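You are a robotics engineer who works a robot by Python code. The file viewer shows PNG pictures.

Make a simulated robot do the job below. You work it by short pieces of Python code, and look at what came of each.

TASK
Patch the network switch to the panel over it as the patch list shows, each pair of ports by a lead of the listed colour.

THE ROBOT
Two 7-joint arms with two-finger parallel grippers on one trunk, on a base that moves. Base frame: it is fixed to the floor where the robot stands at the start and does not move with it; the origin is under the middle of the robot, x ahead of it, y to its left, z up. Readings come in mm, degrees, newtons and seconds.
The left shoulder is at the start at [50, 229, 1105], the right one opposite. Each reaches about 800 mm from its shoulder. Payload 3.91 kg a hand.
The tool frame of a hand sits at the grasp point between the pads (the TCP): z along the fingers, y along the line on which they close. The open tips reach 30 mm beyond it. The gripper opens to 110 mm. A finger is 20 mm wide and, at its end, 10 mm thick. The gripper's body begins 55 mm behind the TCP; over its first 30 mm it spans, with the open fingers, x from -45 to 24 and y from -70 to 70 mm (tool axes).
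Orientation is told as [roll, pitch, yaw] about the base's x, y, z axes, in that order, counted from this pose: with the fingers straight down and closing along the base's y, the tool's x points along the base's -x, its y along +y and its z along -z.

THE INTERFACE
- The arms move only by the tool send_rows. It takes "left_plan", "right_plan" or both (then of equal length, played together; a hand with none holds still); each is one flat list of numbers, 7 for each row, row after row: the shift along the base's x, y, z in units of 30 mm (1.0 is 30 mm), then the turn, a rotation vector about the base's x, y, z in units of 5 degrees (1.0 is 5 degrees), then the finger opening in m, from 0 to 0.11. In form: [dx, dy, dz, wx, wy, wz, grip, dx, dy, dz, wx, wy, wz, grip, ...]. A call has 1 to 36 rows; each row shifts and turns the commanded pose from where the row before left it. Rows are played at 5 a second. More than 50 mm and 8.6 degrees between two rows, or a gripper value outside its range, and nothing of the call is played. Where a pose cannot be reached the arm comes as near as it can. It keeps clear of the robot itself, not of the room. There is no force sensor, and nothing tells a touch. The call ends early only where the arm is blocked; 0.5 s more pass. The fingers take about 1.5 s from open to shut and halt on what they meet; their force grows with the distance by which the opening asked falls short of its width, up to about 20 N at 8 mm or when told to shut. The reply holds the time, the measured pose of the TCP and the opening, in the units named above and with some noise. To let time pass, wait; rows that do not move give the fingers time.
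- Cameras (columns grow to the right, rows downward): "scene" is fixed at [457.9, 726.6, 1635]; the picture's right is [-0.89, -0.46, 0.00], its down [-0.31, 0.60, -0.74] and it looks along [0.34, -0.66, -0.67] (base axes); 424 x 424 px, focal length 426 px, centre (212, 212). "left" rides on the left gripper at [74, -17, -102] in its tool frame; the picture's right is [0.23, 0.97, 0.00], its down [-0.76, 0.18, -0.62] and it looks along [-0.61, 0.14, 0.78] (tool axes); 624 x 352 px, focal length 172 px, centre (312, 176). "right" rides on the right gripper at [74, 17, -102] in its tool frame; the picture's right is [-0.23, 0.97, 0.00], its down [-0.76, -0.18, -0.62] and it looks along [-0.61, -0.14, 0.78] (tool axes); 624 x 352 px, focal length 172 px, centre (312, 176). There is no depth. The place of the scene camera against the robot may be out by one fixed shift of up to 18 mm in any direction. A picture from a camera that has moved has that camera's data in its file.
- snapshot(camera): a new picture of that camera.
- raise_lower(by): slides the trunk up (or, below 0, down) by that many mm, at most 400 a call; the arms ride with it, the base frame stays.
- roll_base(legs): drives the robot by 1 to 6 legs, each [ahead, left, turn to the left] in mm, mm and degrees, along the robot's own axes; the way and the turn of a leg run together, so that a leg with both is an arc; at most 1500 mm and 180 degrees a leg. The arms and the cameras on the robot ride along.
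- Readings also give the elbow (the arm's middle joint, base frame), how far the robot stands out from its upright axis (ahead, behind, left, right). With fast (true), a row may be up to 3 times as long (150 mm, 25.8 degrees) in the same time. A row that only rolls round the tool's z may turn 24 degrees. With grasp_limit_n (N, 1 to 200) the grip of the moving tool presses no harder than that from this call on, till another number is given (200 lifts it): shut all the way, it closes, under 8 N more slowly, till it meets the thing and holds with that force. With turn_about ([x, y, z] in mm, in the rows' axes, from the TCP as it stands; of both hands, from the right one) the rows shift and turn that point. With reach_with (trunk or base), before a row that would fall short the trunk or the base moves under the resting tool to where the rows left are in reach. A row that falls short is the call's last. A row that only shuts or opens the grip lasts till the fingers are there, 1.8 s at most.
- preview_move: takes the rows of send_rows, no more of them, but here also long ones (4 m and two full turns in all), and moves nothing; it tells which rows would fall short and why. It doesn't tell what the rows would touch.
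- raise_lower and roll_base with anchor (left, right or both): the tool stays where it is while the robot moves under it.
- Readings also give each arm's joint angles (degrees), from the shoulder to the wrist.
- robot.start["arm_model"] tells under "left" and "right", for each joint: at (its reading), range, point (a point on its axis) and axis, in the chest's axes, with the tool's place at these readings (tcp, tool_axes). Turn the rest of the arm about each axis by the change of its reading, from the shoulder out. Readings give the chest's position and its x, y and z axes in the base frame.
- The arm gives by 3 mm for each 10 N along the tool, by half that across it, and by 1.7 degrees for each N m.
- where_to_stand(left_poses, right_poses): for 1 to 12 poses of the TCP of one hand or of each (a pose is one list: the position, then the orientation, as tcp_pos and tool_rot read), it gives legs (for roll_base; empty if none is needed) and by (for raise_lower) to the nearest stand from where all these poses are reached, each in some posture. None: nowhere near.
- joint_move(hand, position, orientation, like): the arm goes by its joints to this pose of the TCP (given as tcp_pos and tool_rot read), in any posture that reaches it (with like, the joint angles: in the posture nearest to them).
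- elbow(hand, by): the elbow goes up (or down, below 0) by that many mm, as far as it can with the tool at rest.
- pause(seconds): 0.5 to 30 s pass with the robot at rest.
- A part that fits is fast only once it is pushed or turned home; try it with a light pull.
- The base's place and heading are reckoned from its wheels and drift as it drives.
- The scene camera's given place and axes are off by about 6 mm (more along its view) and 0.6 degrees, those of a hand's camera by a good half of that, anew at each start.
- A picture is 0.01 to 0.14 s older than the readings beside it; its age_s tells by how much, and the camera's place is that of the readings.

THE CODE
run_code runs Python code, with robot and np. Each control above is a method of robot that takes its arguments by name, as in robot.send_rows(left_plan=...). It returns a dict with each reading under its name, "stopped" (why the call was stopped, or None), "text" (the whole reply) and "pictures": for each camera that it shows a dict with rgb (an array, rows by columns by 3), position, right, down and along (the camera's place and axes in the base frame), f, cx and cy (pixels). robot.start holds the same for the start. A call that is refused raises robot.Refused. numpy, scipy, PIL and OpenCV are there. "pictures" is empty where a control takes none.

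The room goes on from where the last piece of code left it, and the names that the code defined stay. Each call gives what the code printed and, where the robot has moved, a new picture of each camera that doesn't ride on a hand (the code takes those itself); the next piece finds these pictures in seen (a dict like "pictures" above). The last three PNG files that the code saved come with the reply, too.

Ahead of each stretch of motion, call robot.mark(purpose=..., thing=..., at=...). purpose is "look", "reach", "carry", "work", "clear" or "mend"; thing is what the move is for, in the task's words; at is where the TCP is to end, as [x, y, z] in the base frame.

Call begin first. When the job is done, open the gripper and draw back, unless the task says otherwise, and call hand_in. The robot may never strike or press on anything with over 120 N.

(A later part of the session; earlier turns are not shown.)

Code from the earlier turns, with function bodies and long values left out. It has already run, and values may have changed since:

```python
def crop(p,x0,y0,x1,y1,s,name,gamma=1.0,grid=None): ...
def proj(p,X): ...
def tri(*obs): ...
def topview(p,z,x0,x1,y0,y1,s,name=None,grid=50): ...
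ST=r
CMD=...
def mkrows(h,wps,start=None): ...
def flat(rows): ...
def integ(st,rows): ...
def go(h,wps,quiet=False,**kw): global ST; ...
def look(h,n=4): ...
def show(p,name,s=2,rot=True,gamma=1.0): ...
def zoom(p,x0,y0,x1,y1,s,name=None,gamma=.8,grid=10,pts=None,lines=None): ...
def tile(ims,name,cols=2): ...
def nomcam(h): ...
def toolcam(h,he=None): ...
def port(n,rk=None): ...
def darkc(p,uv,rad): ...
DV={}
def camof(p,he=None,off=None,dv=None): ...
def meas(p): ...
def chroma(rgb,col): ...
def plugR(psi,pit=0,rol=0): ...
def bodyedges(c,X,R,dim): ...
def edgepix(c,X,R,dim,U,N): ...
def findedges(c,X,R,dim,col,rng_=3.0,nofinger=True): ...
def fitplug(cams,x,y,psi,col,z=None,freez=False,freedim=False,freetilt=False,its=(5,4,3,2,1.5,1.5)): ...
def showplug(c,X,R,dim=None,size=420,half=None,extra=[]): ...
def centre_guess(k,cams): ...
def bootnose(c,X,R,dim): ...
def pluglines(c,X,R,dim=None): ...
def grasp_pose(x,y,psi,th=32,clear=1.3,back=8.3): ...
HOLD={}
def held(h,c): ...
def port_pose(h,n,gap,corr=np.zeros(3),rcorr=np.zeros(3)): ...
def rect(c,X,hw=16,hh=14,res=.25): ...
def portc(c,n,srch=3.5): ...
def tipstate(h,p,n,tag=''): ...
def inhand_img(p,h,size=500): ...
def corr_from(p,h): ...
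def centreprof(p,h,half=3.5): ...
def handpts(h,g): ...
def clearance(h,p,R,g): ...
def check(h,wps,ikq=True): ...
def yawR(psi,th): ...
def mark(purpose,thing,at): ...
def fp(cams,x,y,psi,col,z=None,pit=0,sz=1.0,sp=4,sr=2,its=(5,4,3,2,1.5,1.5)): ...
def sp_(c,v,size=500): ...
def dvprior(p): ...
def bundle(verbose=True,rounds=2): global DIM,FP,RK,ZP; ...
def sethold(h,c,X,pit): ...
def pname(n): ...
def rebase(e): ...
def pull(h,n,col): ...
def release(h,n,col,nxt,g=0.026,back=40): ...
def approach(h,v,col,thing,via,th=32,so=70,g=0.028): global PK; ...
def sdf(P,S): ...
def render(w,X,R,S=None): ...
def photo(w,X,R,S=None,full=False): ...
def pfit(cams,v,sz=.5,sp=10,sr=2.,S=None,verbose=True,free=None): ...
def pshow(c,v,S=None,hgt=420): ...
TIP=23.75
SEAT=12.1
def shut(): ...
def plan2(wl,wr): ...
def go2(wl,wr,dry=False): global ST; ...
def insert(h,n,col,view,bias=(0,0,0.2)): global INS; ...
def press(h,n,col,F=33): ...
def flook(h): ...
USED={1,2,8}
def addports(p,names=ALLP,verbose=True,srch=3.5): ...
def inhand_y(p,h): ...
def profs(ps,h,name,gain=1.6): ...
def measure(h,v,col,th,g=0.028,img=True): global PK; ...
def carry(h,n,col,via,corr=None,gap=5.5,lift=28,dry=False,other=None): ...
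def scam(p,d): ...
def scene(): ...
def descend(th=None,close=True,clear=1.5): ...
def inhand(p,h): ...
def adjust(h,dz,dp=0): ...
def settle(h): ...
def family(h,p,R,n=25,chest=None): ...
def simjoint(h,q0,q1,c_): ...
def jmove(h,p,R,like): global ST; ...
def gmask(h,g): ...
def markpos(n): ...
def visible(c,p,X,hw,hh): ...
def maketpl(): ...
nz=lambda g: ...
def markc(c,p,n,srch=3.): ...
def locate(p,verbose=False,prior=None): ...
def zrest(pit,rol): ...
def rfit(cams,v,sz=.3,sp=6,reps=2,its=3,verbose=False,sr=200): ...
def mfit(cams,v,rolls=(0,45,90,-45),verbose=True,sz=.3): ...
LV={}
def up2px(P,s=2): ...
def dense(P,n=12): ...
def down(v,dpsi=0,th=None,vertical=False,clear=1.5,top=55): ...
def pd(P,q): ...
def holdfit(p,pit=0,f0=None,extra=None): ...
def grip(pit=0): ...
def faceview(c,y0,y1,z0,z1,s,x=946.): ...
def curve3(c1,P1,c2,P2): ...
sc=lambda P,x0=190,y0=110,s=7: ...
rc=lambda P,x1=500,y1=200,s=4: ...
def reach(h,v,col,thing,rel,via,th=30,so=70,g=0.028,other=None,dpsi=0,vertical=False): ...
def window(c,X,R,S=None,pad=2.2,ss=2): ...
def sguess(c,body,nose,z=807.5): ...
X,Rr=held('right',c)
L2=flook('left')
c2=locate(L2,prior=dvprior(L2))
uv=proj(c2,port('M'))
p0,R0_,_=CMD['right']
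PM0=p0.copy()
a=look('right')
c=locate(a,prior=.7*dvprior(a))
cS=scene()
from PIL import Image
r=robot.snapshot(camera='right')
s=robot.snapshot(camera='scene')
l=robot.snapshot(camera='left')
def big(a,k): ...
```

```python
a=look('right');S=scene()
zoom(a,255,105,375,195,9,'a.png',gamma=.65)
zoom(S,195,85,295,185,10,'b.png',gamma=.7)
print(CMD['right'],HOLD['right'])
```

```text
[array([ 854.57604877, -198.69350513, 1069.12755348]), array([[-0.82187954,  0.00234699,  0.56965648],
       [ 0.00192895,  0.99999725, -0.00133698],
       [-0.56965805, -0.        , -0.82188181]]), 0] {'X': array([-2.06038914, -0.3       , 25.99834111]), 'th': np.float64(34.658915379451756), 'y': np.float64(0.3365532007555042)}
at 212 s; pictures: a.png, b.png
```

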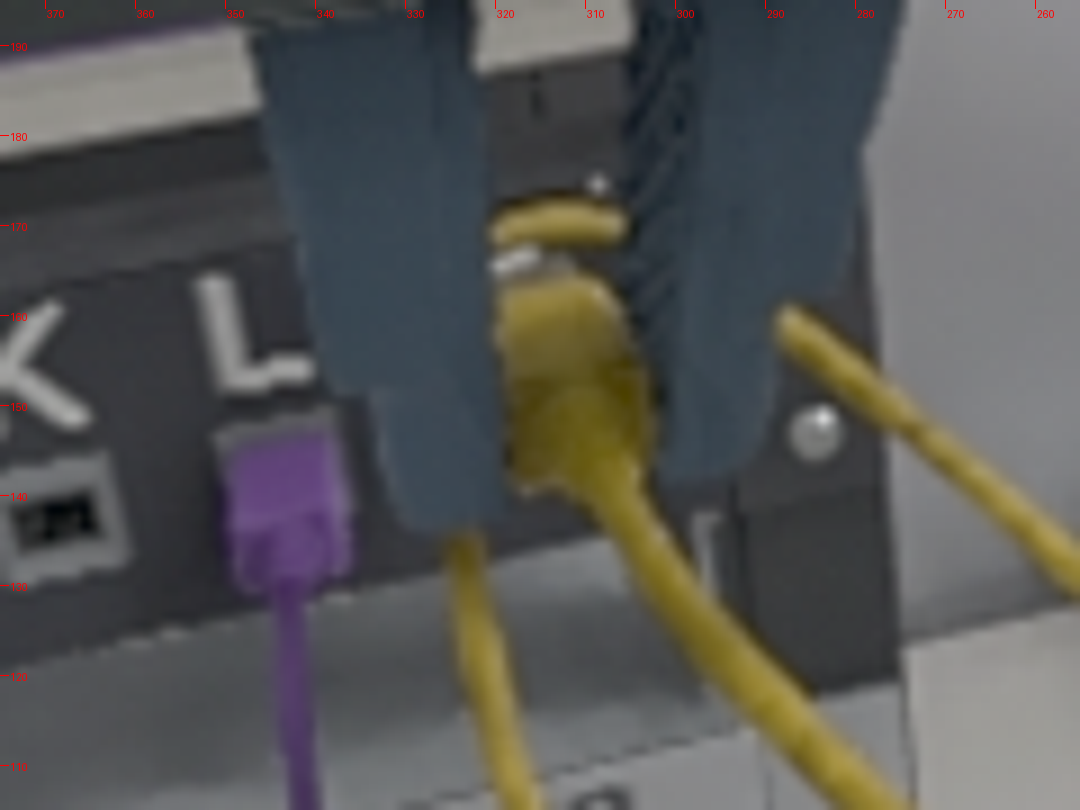

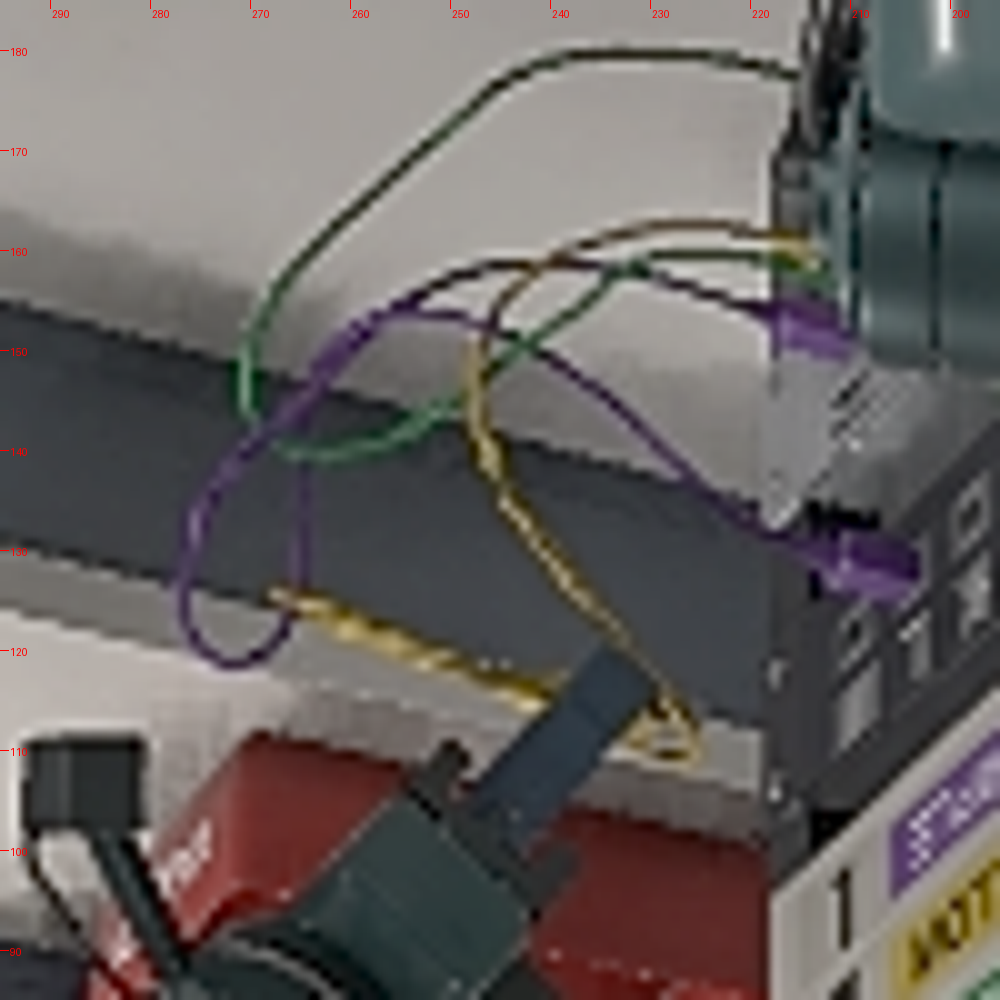

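```python
DV[a['id']]=dvprior(a)*.9
c=camof(a)
zoom(a,120,0,470,200,3.5,'a.png',gamma=.65)
crop(S,195,90,295,190,10,'b.png',gamma=.7,grid=10)
X,Rr=held('right',c);print('plug',X,'tip',X+Rr[:,0]*TIP)
print(tri((c,313,170),(S,225.5,109.5)))
print(tri((c,188,55),(S,267,125)))
def cv(c1,P1,c2,P2):
    P2=dense(P2,15)
    for q in P1:
        c_=[tri((c1,*q),(c2,*r)) for r in P2];e=np.array([x[1][0] if 799<x[0][2]<1120 else 99 for x in c_]);print(q,c_[e.argmin()][0].round(0).tolist(),e.min())
cv(c,[(322,135),(318,110),(308,80),(302,45),(305,15)],S,[(225,110),(228,115),(233,122),(240,129),(246,138),(248,148),(245,156),(238,161),(228,163),(216,161)])
print()
cv(c,[(288,159),(260,135),(235,117),(210,93),(195,75)],S,[(226,109),(232,111),(240,115),(250,118),(260,122),(267,125)])
print()
cv(c,[(300,128),(280,108),(250,82),(220,60),(200,52)],S,[(236,115),(240,116),(250,119),(260,123),(267,126)])
print('purple')
cv(c,[(140,10),(138,35),(150,62),(175,78),(195,65),(208,35),(218,5)],S,[(255,155),(263,147),(272,138),(276,130),(276,122),(272,118.5),(267,121),(264.5,128),(264.5,140),(262,149)])
```

```text
plug [ 870.23625704 -198.28932263 1050.08692399] tip [ 893.98620755 -198.33744194 1050.09286058]
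(array([ 898.6, -203.5, 1055.3]), [1.1, 1.1])
(array([ 794.8, -256.2, 1004.7]), [0.6, 0.6])
(322, 135) [870.0, -187.0, 1034.0] 0.0
(318, 110) [852.0, -186.0, 1021.0] 0.1
(308, 80) [838.0, -189.0, 1002.0] 0.2
(302, 45) [892.0, -194.0, 886.0] 0.0
(305, 15) [842.0, -182.0, 920.0] 0.0

(288, 159) [897.0, -229.0, 1039.0] 0.0
(260, 135) [868.0, -247.0, 1021.0] 0.0
(235, 117) [846.0, -259.0, 1012.0] 0.2
(210, 93) [824.0, -266.0, 1003.0] 0.1
(195, 75) [810.0, -266.0, 1001.0] 0.3

(300, 128) [834.0, -200.0, 1046.0] 0.1
(280, 108) [818.0, -208.0, 1039.0] 0.0
(250, 82) [803.0, -221.0, 1028.0] 0.0
(220, 60) [794.0, -234.0, 1017.0] 0.1
(200, 52) [793.0, -246.0, 1009.0] 0.3
purple
(140, 10) [800.0, -316.0, 923.0] 0.0
(138, 35) [864.0, -428.0, 811.0] 0.1
(150, 62) [783.0, -266.0, 1020.0] 0.0
(175, 78) [803.0, -276.0, 1006.0] 0.5
(195, 65) [798.0, -254.0, 1009.0] 0.0
(208, 35) [763.0, -213.0, 1052.0] 0.2
(218, 5) [829.0, -267.0, 888.0] 0.1
at 212 s; pictures: a.png, b.png
```

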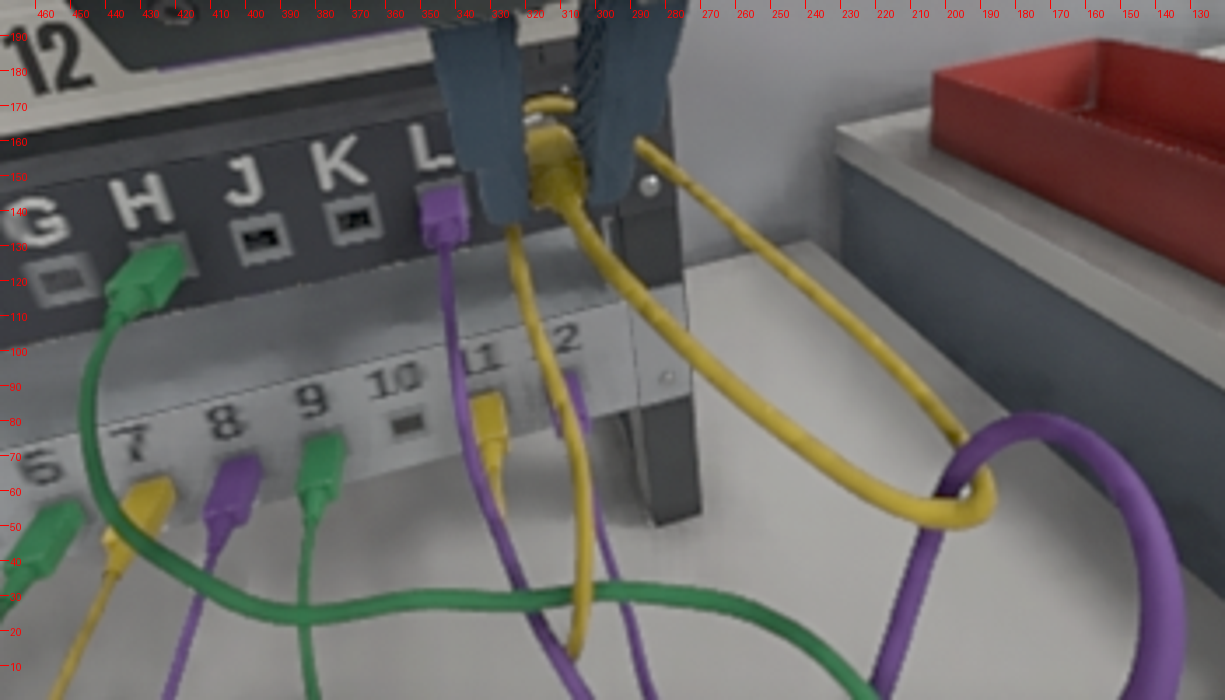

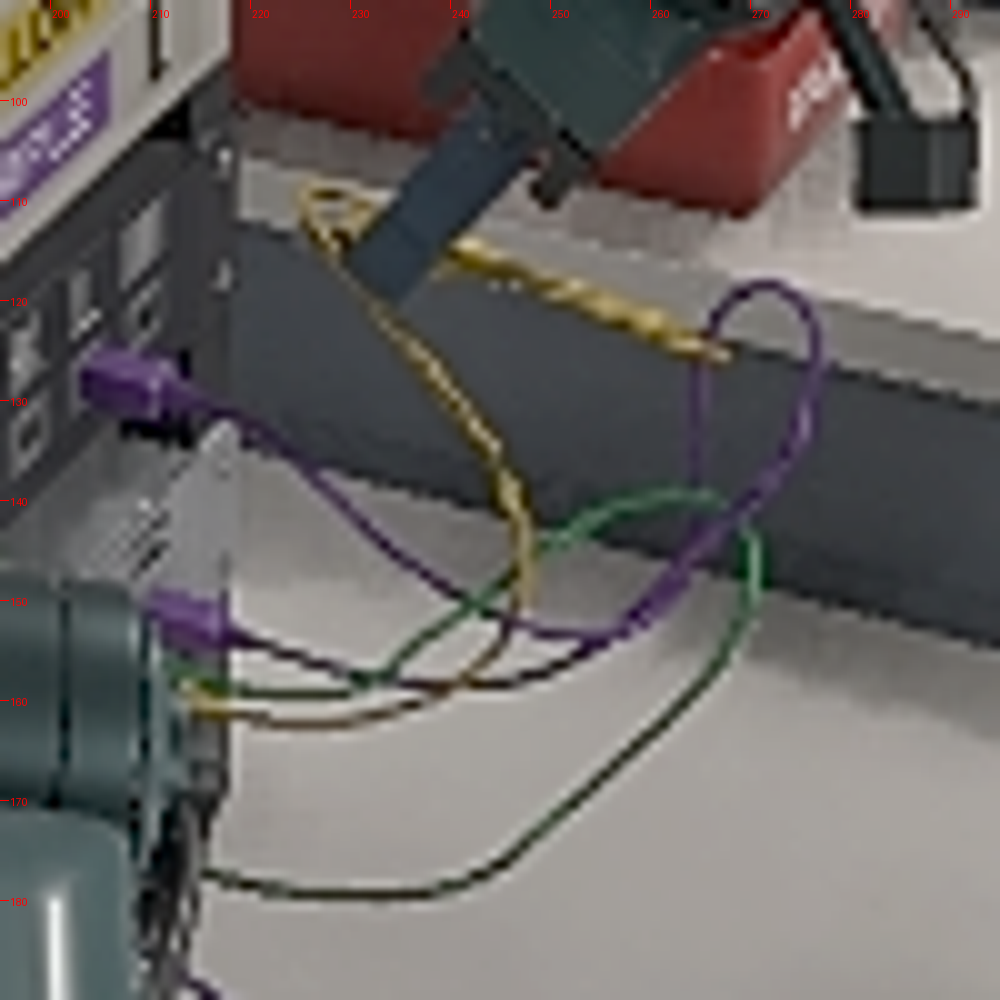

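```python
H=HOLD['right']
def at_plug(h,X,psi,th): 
    R=yawR(psi,th);return np.array(X,float)-R@HOLD[h]['X'],R
for X,th in [((835,-200,1085),-10),((820,-200,1085),-15),((840,-200,1080),-5),((810,-200,1070),-20)]:
    p,R=at_plug('right',X,0,th);print(X,th,p.round(0));check('right',[(p,R,0,14,8)])
```

```text
(835, -200, 1085) -10 [ 837. -200. 1111.]
6 rows; min clear rack(all,body) table(tips,body) bench: [ 20.  20. 245. 312. 242.] at [5 5 0 0 0]
every row is in reach
(820, -200, 1085) -15 [ 825. -200. 1111.]
7 rows; min clear rack(all,body) table(tips,body) bench: [ 11.  11. 244. 311. 241.] at [6 6 0 0 0]
every row is in reach
(840, -200, 1080) -5 [ 840. -200. 1106.]
5 rows; min clear rack(all,body) table(tips,body) bench: [ 37.  37. 245. 314. 242.] at [4 4 0 0 0]
every row is in reach
(810, -200, 1070) -20 [ 817. -200. 1095.]
7 rows; min clear rack(all,body) table(tips,body) bench: [  0.   0. 242. 310. 240.] at [6 6 0 0 0]
every row is in reach
at 212 s; pictures: scene
```

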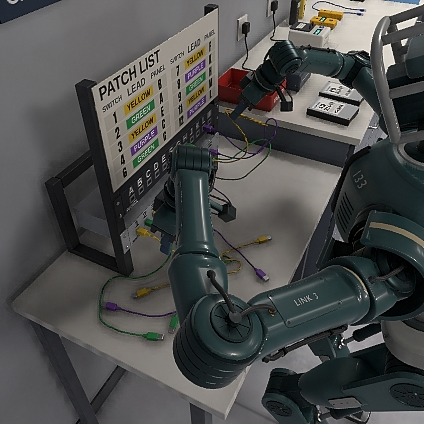

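```python
p,R=at_plug('right',(818,-200,1078),0,-8)
check('right',[(p,R,0,14,8)])
mark('mend','shed the bight of the yellow lead from its plug',p)
r=go('right',[(p,R,0,14,8),(p,R,0)])
a=flook('right');S=scene()
zoom(a,120,0,470,200,3.5,'a.png',gamma=.65)
crop(S,195,80,305,190,9,'b.png',gamma=.7,grid=10)
```

```text
6 rows; min clear rack(all,body) table(tips,body) bench: [ 44.  44. 244. 310. 241.] at [5 5 0 0 0]
every row is in reach
right t 214.1 tcp [ 819.4 -199.  1105.1] rot [-0.1, 8.2, -0.1] err [-0.2  0.7  1.1] [-0.1  0.2 -0.1] w 14.1 q [111.1, 42.6, -85.8, 89.8, 112.8, -113.2, 52.8] elb [648.5, -404.4, 1194.6] chest [375.4, 19.8, 1106.4]
at 215 s; pictures: scene, a.png, b.png
```

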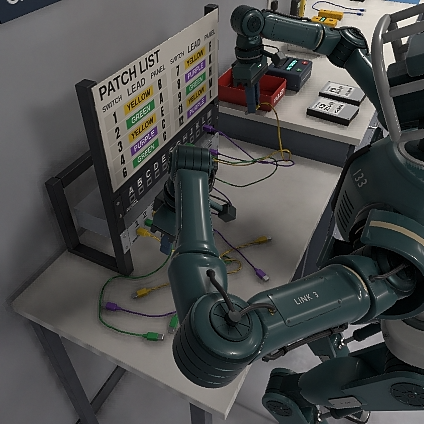

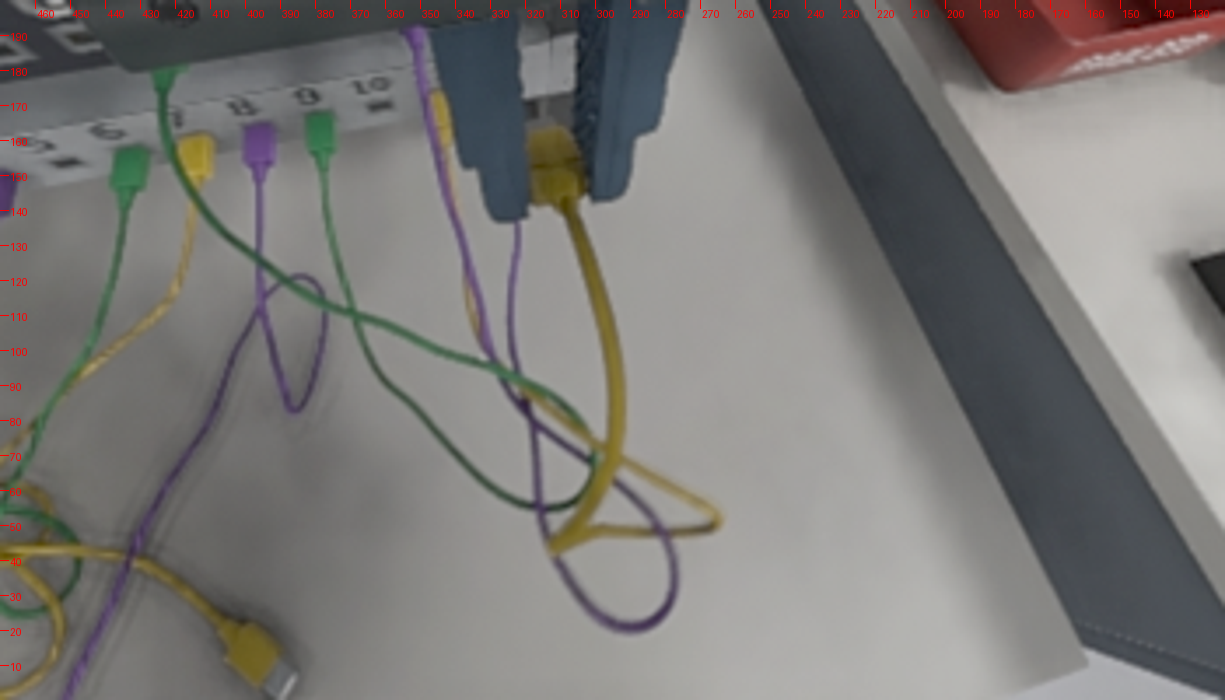

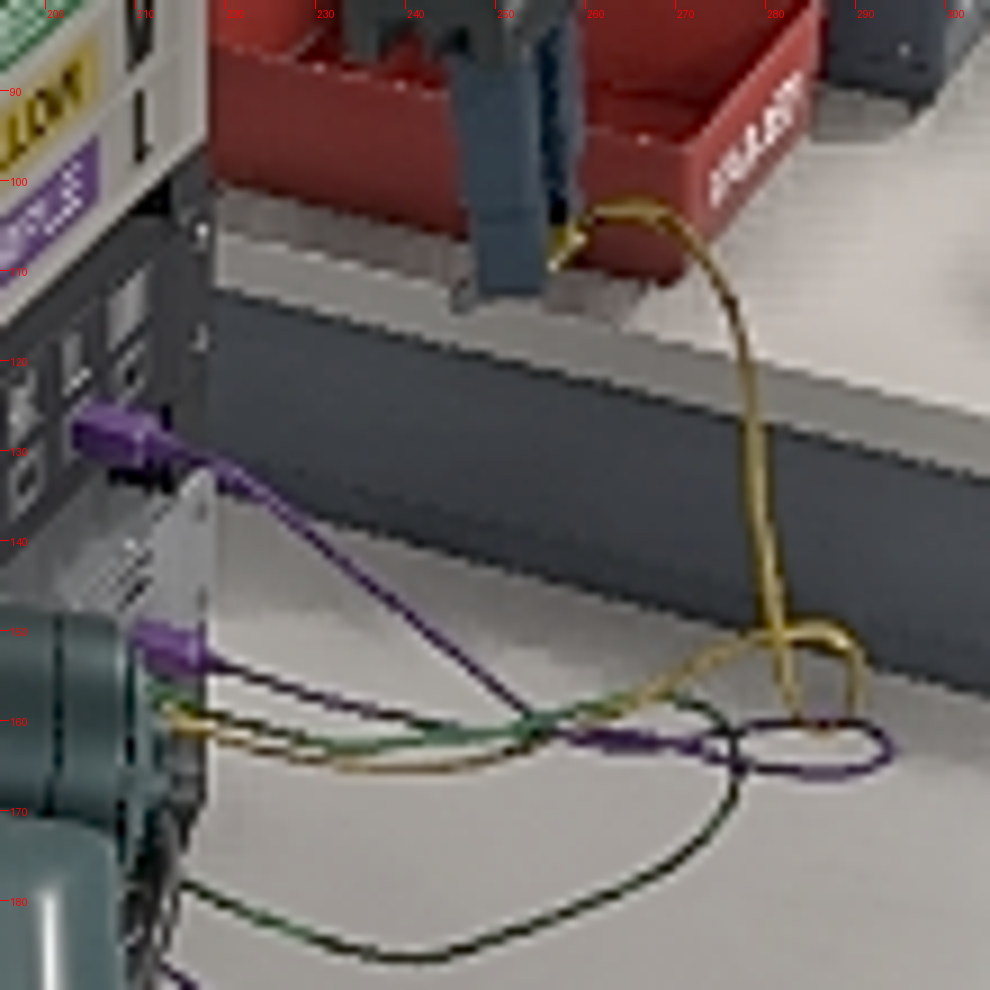

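```python
print(PM0)
corr=np.array([0,.5,0])
pp,Rp=port_pose('right','M',5.5,corr);print(pp)
W=[(pp+[-36,0,14],Rp,0,30,8),(pp+[-8,0,0],Rp,0,13),(pp,Rp,0,4),(pp,Rp,0)]
check('right',W)
mark('carry','yellow lead to panel port M',port_pose('right','M',-SEAT)[0])
r=go('right',W)
a=look('right');locate(a,prior=.7*dvprior(a));e=tipstate('right',a,'M','pre');PK['port']=a
profs([PK['at'],PK['shut'],a],'right','b.png');show(a,'c.png',1.7)
print(inhand(PK['shut'],'right'),inhand(a,'right'))
zoom(a,255,105,375,195,9,'a.png',gamma=.65)
```

```text
[ 899.57604877 -198.69350513 1029.12755348]
[ 899.59983945 -198.49356097 1029.11747483]
12 rows; min clear rack(all,body) table(tips,body) bench: [ 21.  40. 199. 249. 212.] at [10 10  8  8  8]
every row is in reach
right t 217.0 tcp [ 897.9 -198.2 1029. ] rot [-0.1, -34.7, -0.1] err [-1.7  0.3 -0.1] [-0.1 -0.  -0. ] w 14.1 q [104.9, 52.9, -93.2, 112.3, 71.3, -77.4, 61.9] elb [619.0, -446.5, 1158.1] chest [375.3, 18.9, 1104.8]  
pre tip-port [-7.65 -0.04 -0.53] ang [-0.06 -0.12 -0.24] dv [-2.19  0.56 -0.61 -0.06 -0.12 -0.11] n (7, 10, 14) rms 0.19
[-0.10180162 -0.85063019  0.61241281] [ 0.43421873 -1.11870699  0.37325175]
at 217 s; pictures: scene, b.png, c.png, a.png
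```

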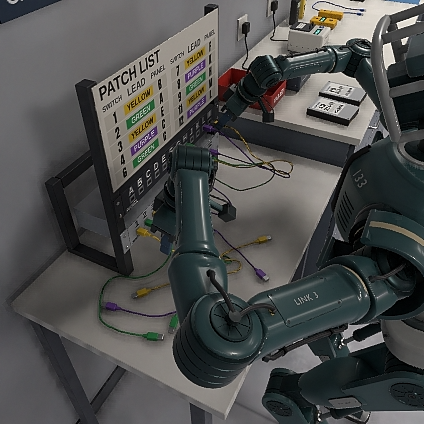

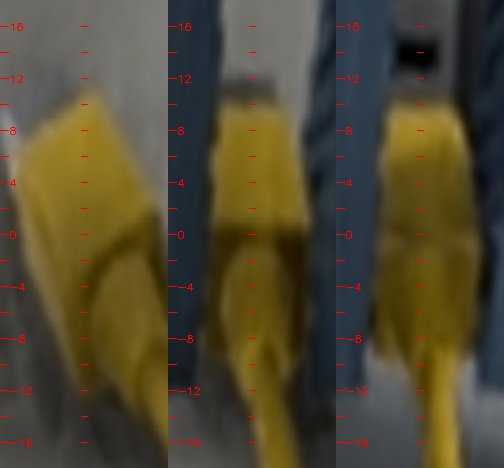

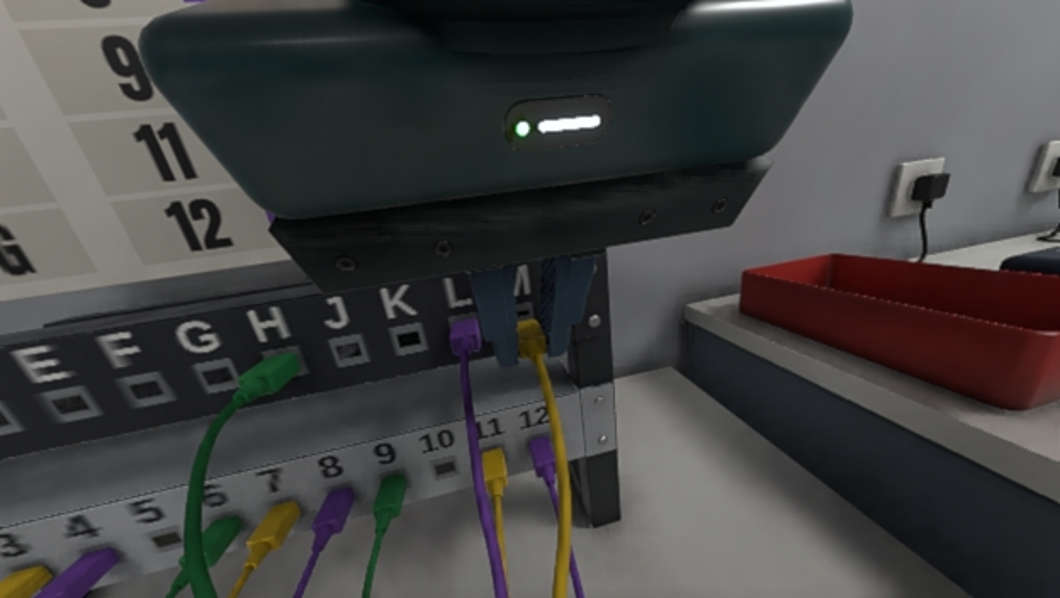

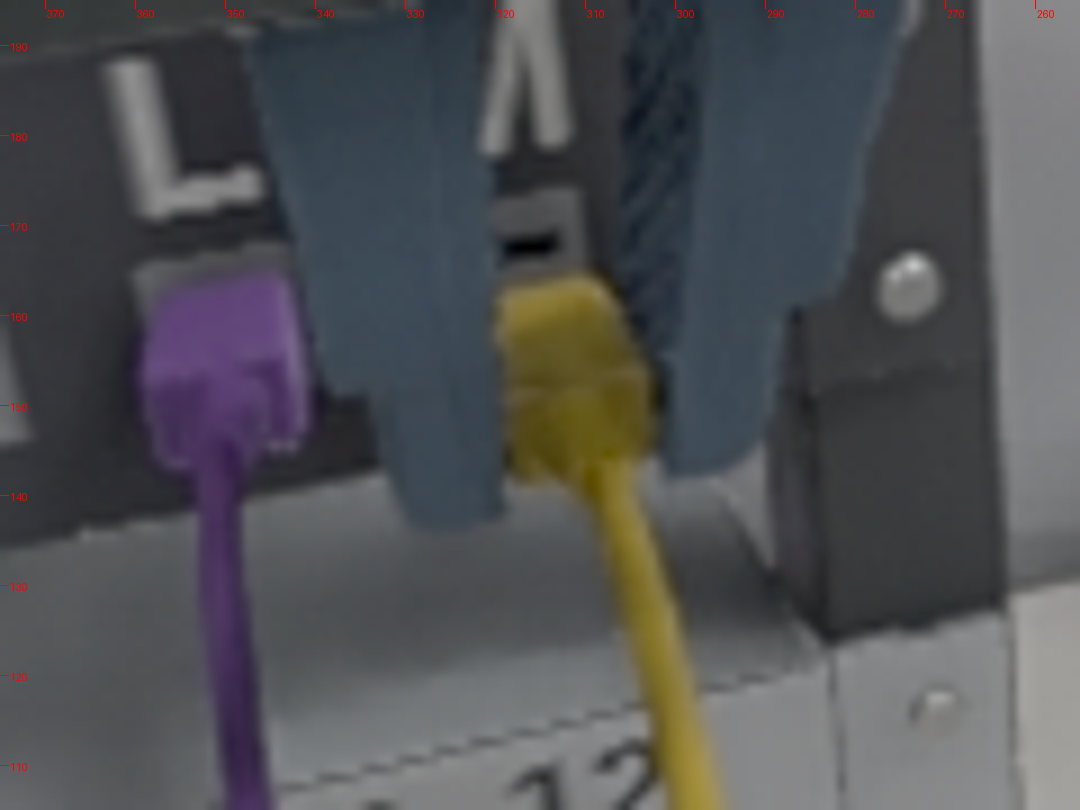

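```python
ok=insert('right','M','Y',a,bias=(0,0,.2));print(ok)
```

```text
fed tip-port [ 4.64 -0.03  0.54] ang [-0.13  0.43 -0.15] dv [-3.86  0.55  0.63 -0.13  0.43 -0.02] n (6, 9, 14) rms 0.21
home tip-port [10.11 -0.02  0.47] ang [-0.13  0.78 -0.03] dv [-10.42   0.5    1.86  -0.13   0.79   0.11] n (4, 9, 11) rms 0.16
force about 43 N
CHECK: not home
False
at 220 s; pictures: scene
```

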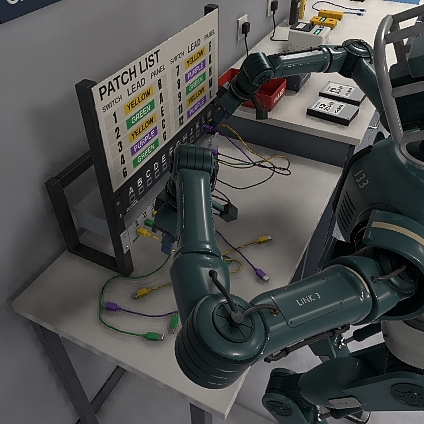

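```python
b=INS['views'][-1]
profs([INS['views'][0],INS['views'][1],b],'right','b.png')
zoom(b,255,105,375,195,9,'a.png',gamma=.65)
print(inhand(b,'right'))
```

```text
[ 0.34527653 -0.68952093  0.38495343]
at 220 s; pictures: b.png, a.png
```

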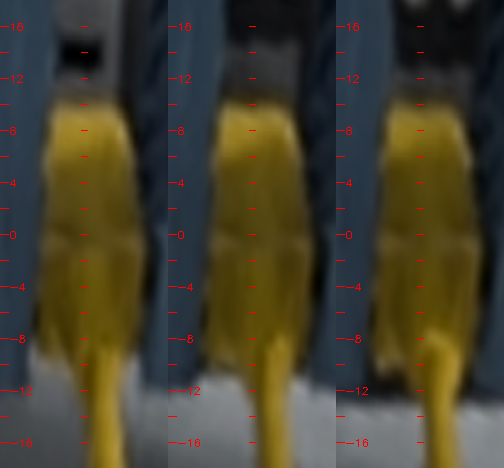

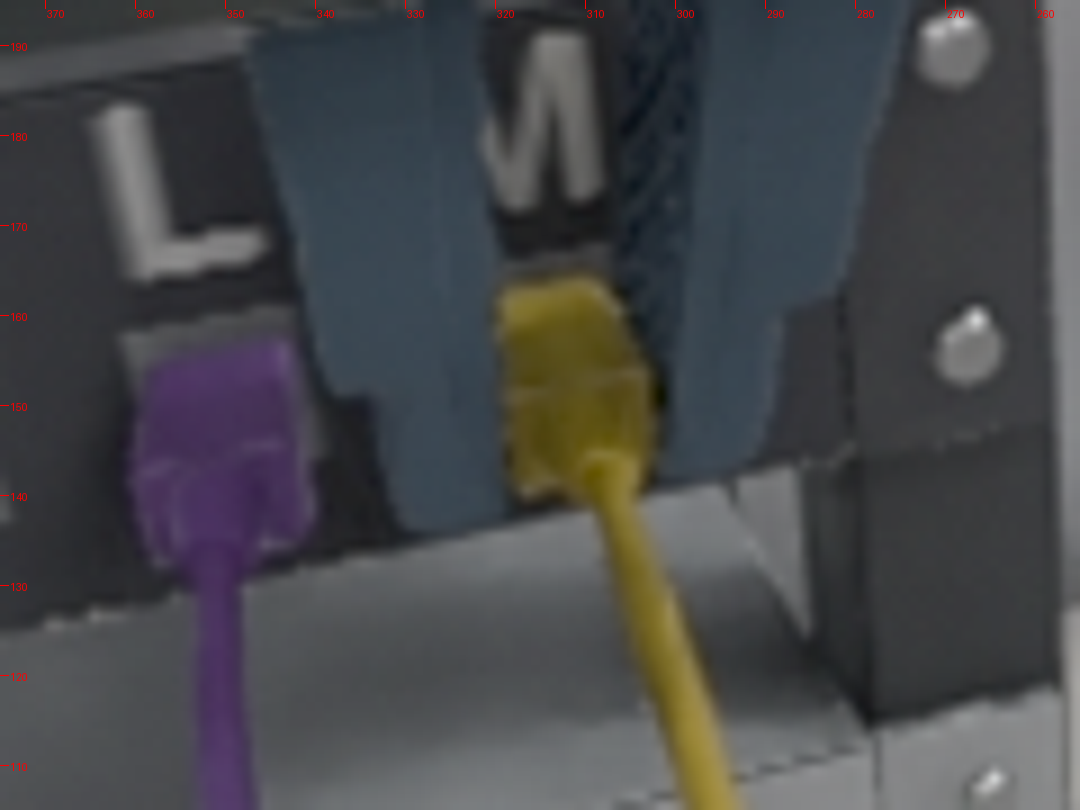

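```python
ok=pull('right','M','Y')
profs([INS['views'][-2],INS['views'][-1]],'right','b.png')
S=scene();topview(S,808,580,980,-150,420,2,'a.png')
l=flook('left');cl=camof(l);show(l,'c.png',2)
print(LV)
```

```text
pull tip-port [10.25  0.06  0.41] ang [-0.04  0.3  -0.  ] dv [-0.26  0.51 -0.92 -0.04  0.3   0.13] n (4, 9, 11) rms 0.15
HOLDS -0.14 t 220.5 w 14.1
{'Y1a': array([888.48251652, 265.86618346, 807.08293734,  55.50943537,  -2.1615491 ,  -4.1290074 ]), 'G1b': array([802.89900045, 352.11162943, 806.74601322, 200.4068635 ,  -0.90362705,  -2.89855189]), 'P1a': array([930.40550568, 329.80438901, 806.44475686,  11.43797372,   0.27735146,  -0.64249924]), 'G2a': array([779.13094028, 303.49985252, 806.77988967, 103.45579524,   2.25581181,  -1.06034627]), 'Y2a': array([711.74140939, 313.98454808, 806.81250956, 120.35011096,   1.90813538,   3.91618024]), 'Y3b': array([ 698.12633272,  -25.14693177,  807.81237153, -131.20622642,   -4.21097451,   -7.47292958]), 'P2b': array([661.45201478,  83.59961308, 808.31076717, 145.34950927,  -0.96474817,  25.35729754]), 'P3a': array([827.91197912, -26.72167314, 807.99046836,  55.09150347,   7.18614615,  -5.30284419]), 'G3b': array([ 787.28118085, -286.25706039,  808.31310706,  -92.78789938,    7.77456081,    7.84842161]), 'Y4a': array([ 717.01593305, -130.24203122,  808.16524112,  141.45938379,    3.56068388,  -12.3474288 ])}
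at 221 s; pictures: scene, b.png, a.png, c.png
```

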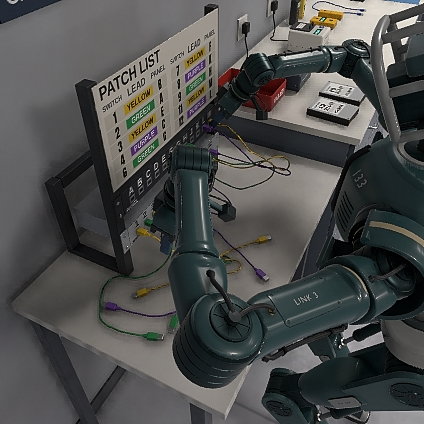

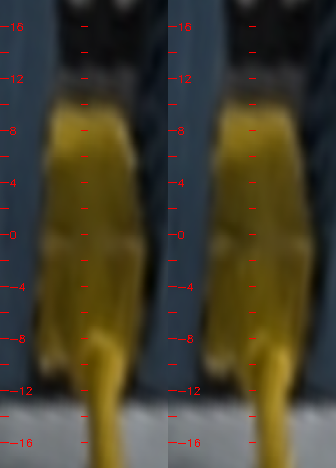

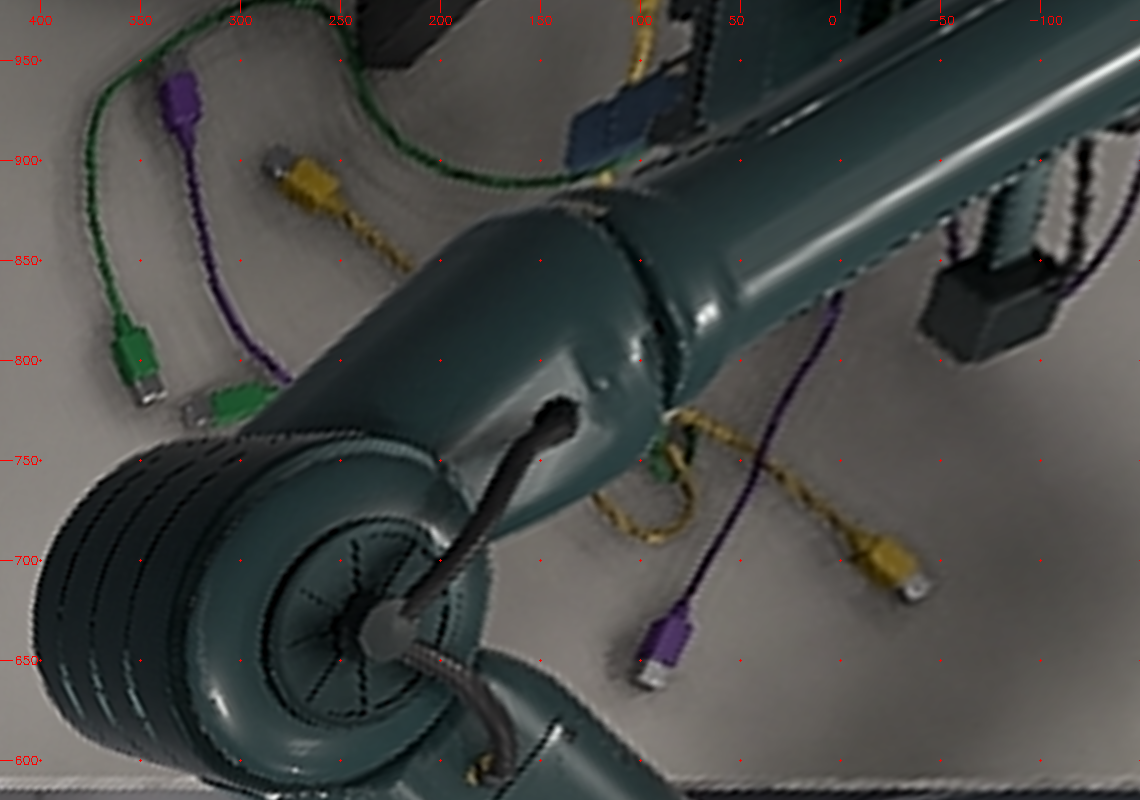

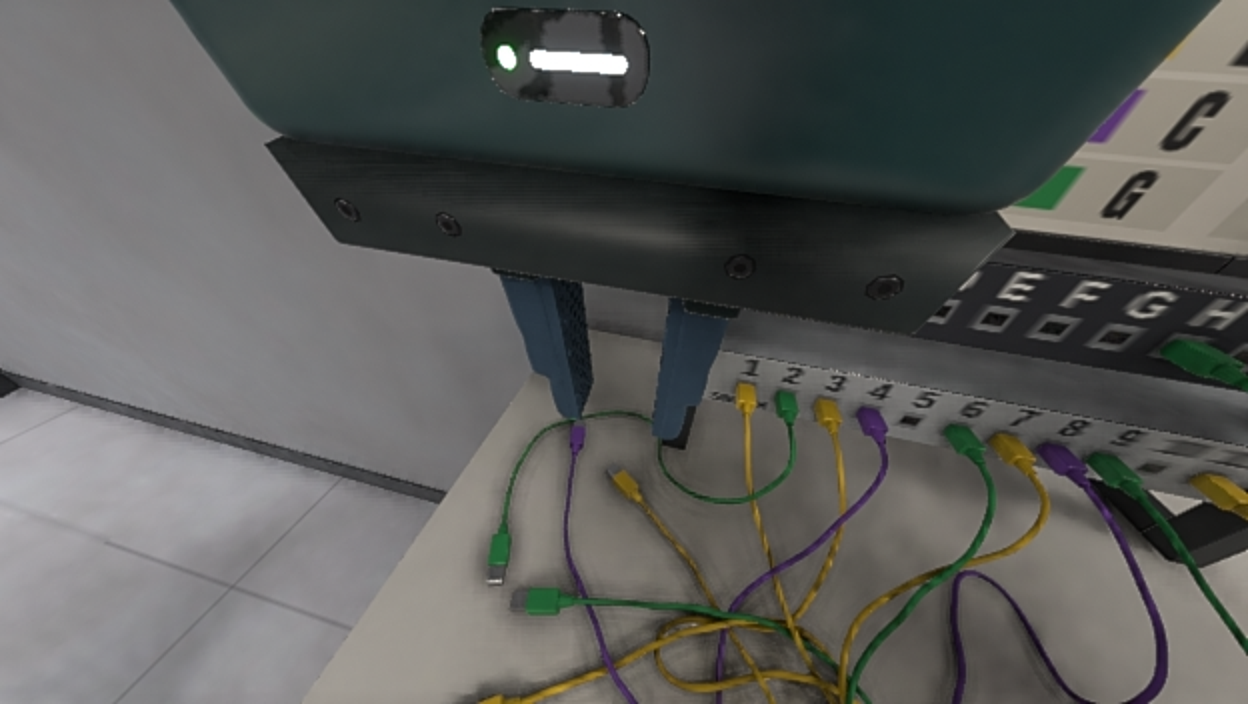

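```python
USED.add('M')
crop(S,235,220,295,290,14,'a.png',gamma=.8,grid=5)
print(ST['right_joint angles'],ST['left_joint angles'],[j['range'] for j in robot.start['arm_model']['right']['joints']] if 'joints' in robot.start['arm_model']['right'] else robot.start['arm_model']['right'])
```

```text
[104.1, 51.0, -92.5, 108.0, 71.7, -76.9, 59.5] [123.0, 60.1, -105.2, 120.5, -81.8, 86.0, -121.0] {'at': [112.04, 37.0, -66.83, 111.24, -57.44, 115.16, -94.55], 'range': [[-66.0, 170.0], [-23.0, 147.0], [-147.0, 147.0], [2.0, 144.0], [-164.0, 164.0], [-115.0, 115.0], [-172.0, 172.0]], 'point': [[50.0, -164.6, 0.0], [50.0, -229.0, 0.0], [118.8, -285.0, 27.9], [286.8, -400.9, 104.4], [310.1, -320.2, 154.9], [324.9, -136.1, 241.6], [324.8, -136.1, 186.6]], 'axis': [[0.0, -1.0, 0.0], [0.3753, 0.0, -0.9269], [0.7402, -0.6019, 0.2997], [-0.5645, -0.3142, 0.7632], [0.0722, 0.9024, 0.4249], [-0.9968, 0.0795, 0.0005], [-0.0005, -0.0003, -1.0]], 'slides': [False, False, False, False, False, False, False], 'tcp': [324.8, -136.1, 51.6], 'tool_axes': [[-1.0, 0.0002, 0.0005], [0.0002, 1.0, -0.0003], [-0.0005, -0.0003, -1.0]]}
at 221 s; pictures: a.png
```

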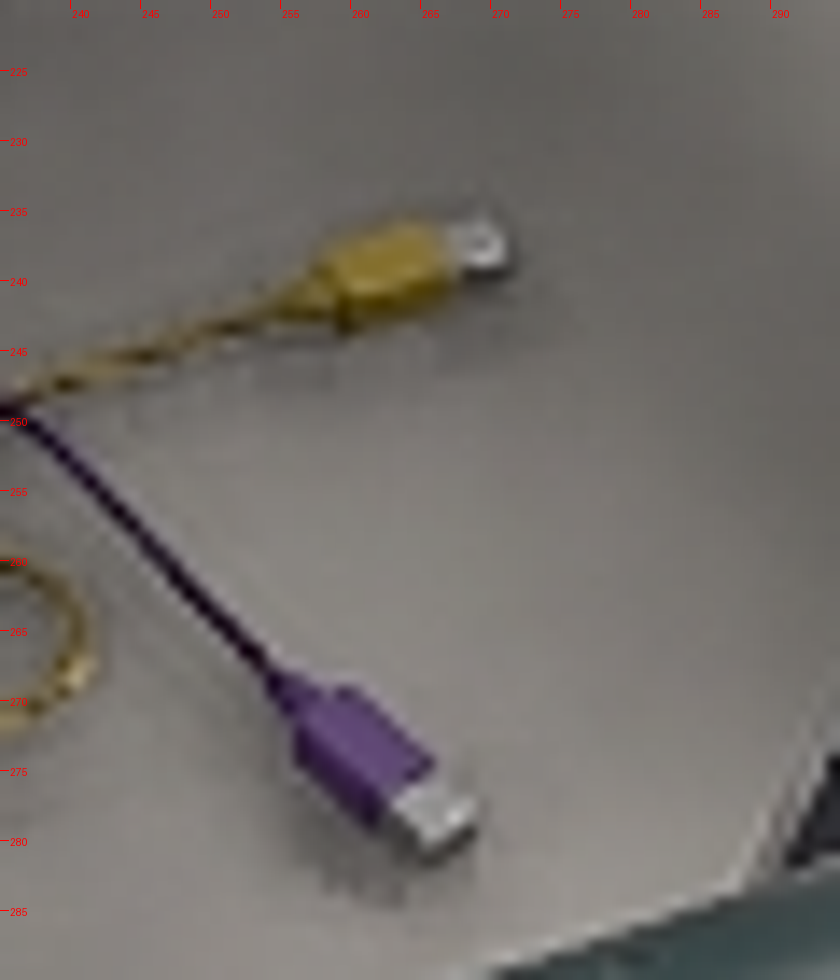

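```python
vP=sguess(S,(260.5,274),(266,278.3));vY=sguess(S,(262.7,239.7),(269,237.5))
def prev(h,W):
    rows=mkrows(h,W)[0];st=CMD[h];cl=[]
    for r in rows: st=integ(st,[r]);cl.append(clearance(h,*st))
    print(len(rows),robot.preview_move(**{h+'_plan':flat(rows[:36])})['text'],np.min(cl,0).round(0))
pg,Rg=grasp_pose(vP[0],vP[1],vP[3],th=30)
via=[((770,-120,1070),yawR(45,28),.028,45,8.4),((700,20,1000),yawR(120,28),.028,45,8.4)]
prev('right',release('right',0,'Y',[])+via+[(pg-Rg[:,2]*70,Rg,.028),(pg,Rg,.028)])
vial=[((740,170,1000),yawR(80,25),.028,45,8.4)]
prev('left',vial+[(pg-Rg[:,2]*70,Rg,.028),(pg,Rg,.028)])
print(pg,port('K'),port('E'))
```

```text
[659.6  87.7 807.5 159.3   2.    0. ]
[ 698.8  -23.1  807.5 -128.5    2.     0. ]
26 every row is in reach [  5.  24.   2.  63. 213.]
22 every row is in reach [ 84.  84.   2.  63. 437.]
[674.10182074  82.19291867 832.88076211] [ 945.48824778 -130.45523708 1008.92147819] [ 945.88691882   39.40888922 1008.96465182]
at 221 s; pictures: scene
```

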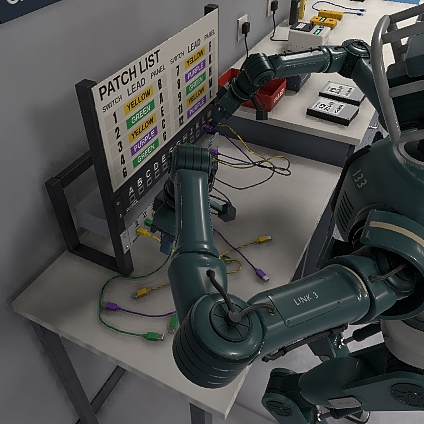

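```python
v=reach('right',vP,'P','free plug of the purple lead of switch port 8','yellow plug in panel port M',via,th=30)
print(v)
```

```text
every row is in reach [ 24.  44.   2.  63. 224.]
right t 226.6 tcp [706.3  70.3 894. ] rot [0.2, -29.9, 159.0] err [-0.5  0.5  0.5] [-0.2 -0.  -0.2] w 28.3 q [80.8, 12.2, -87.6, 93.5, 110.4, -85.2, -79.1] elb [729.6, -258.5, 1053.3] chest [375.9, 19.6, 1105.5]  
plug [659.9  86.3 807.  155.4   3.6   4.7] n 32 rms 0.21
[659.9  86.4 806.7 154.    0.9   1.8] | roll,score: [(2, 0.71), (7, 0.73), (94, 0.96), (-33, 1.17)]
[659.88990098  86.40798113 806.70429682 154.02259067   0.89938742   1.83501256]
at 227 s; pictures: scene, b.png, a.png
```

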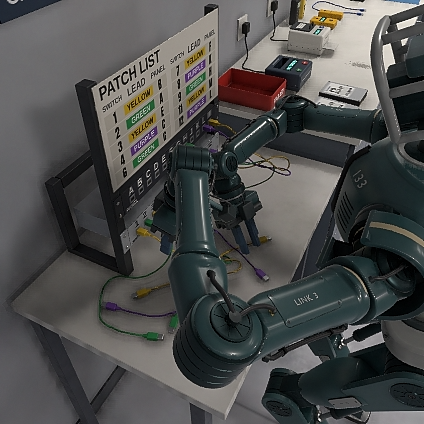

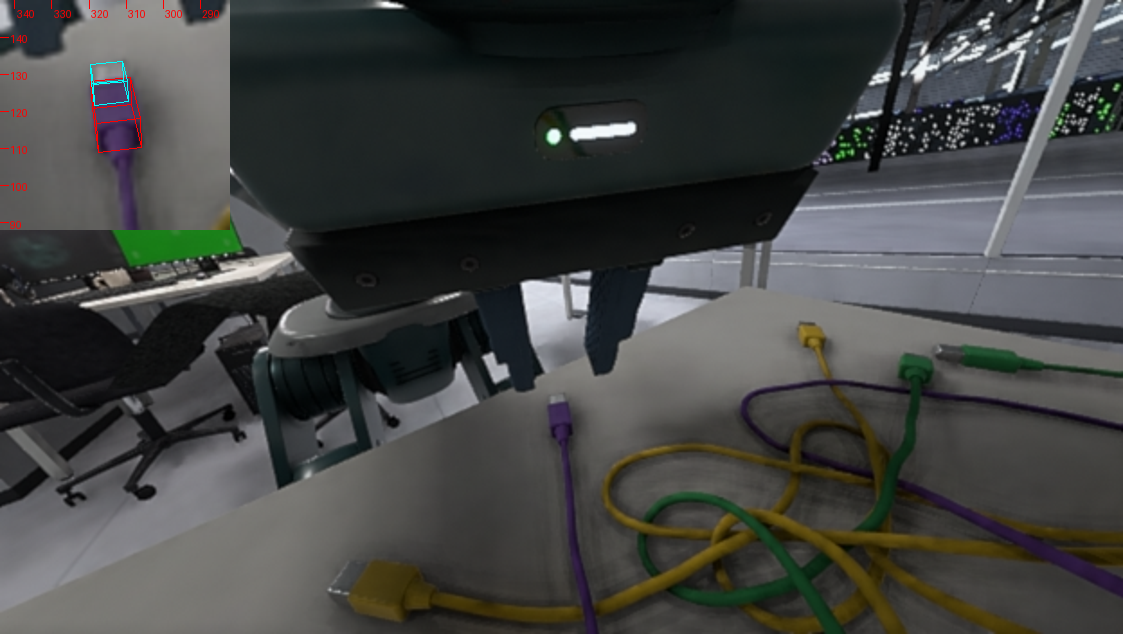

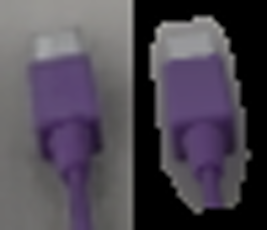

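```python
PILE1=camof(PK['pre'])
ok=descend();print(ok,HOLD['right'])
```

```text
pfit [659.66  86.6  806.46 153.73   0.7    0.01] rms 0.71
right t 227.7 tcp [673.4  78.9 832.6] rot [0.1, -29.9, 153.5] err [-0.6 -0.6 -0.2] [-0.1 -0.1 -0.2] w 28.3 q [75.5, 12.7, -93.6, 98.4, 103.4, -74.9, -71.8] elb [722.3, -260.8, 1028.7] chest [375.8, 19.5, 1105.3]  
plug [660.9  86.  806.6 154.6  -1.7   1.1] n 44 rms 0.19
pfit [660.36  86.41 806.42 154.32  -0.66   0.36] rms 1.01
hold [ 0.26 -0.12 29.89] th 29.3
yaw off 0.7 ok True
width 14.0
True {'X': array([ 0.26011373, -0.3       , 29.89222858]), 'th': np.float64(29.257682974795674), 'y': np.float64(-0.12298320579613078)}
at 229 s; pictures: scene, a.png
```

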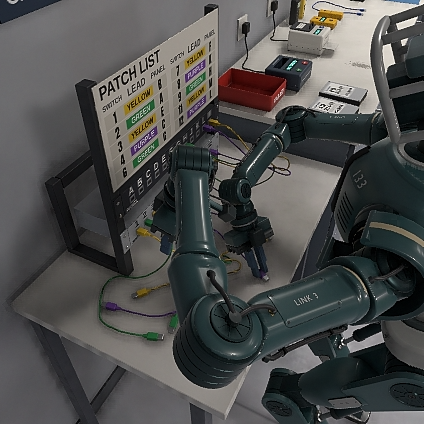

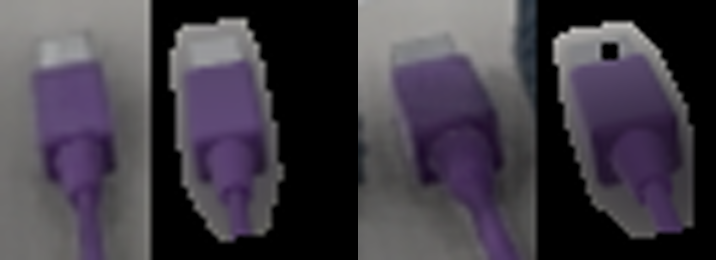

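```python
th=HOLD['right']['th']
via=[((700,50,970),yawR(115,th),0,42,8.4),((745,-40,1060),yawR(55,th),0,42,8.4),((820,-120,1060),yawR(5,th),0,42,8.4)]
a=carry('right','K','P',via,corr=np.array([-1,.5,-.3]))
if a is not None: print(settle('right'));tipstate('right',a,'K');zoom(a,255,105,375,195,7,'a.png',gamma=.65)
```

```text
every row is in reach [ 20.  31.  16.  77. 278.]
right t 234.3 tcp [ 901.6 -129.4 1033.7] rot [0.0, -29.3, -0.3] err [-1.3  1.2 -1.7] [-0.  -0.  -0.2] w 14.1 q [107.3, 39.7, -94.2, 105.0, 77.8, -81.0, 66.8] elb [663.0, -394.3, 1177.4] chest [374.5, 18.9, 1105.6]  
pre tip-port [-5.64  1.22 -0.97] ang [ 0.12  0.02 -0.13] dv [-1.13  1.66 -1.26  0.12  0.02  0.01] n (8, 13, 19) rms 0.14
in hand: shut [0.04 0.74 0.35] port [ 0.1  -0.56 -0.24]
True
 tip-port [-5.64  1.22 -0.93] ang [ 0.12  0.08 -0.13] dv [-1.13  1.66 -1.26  0.12  0.02  0.01] n (8, 13, 19) rms 0.14
at 235 s; pictures: scene, b.png, c.png, a.png
```

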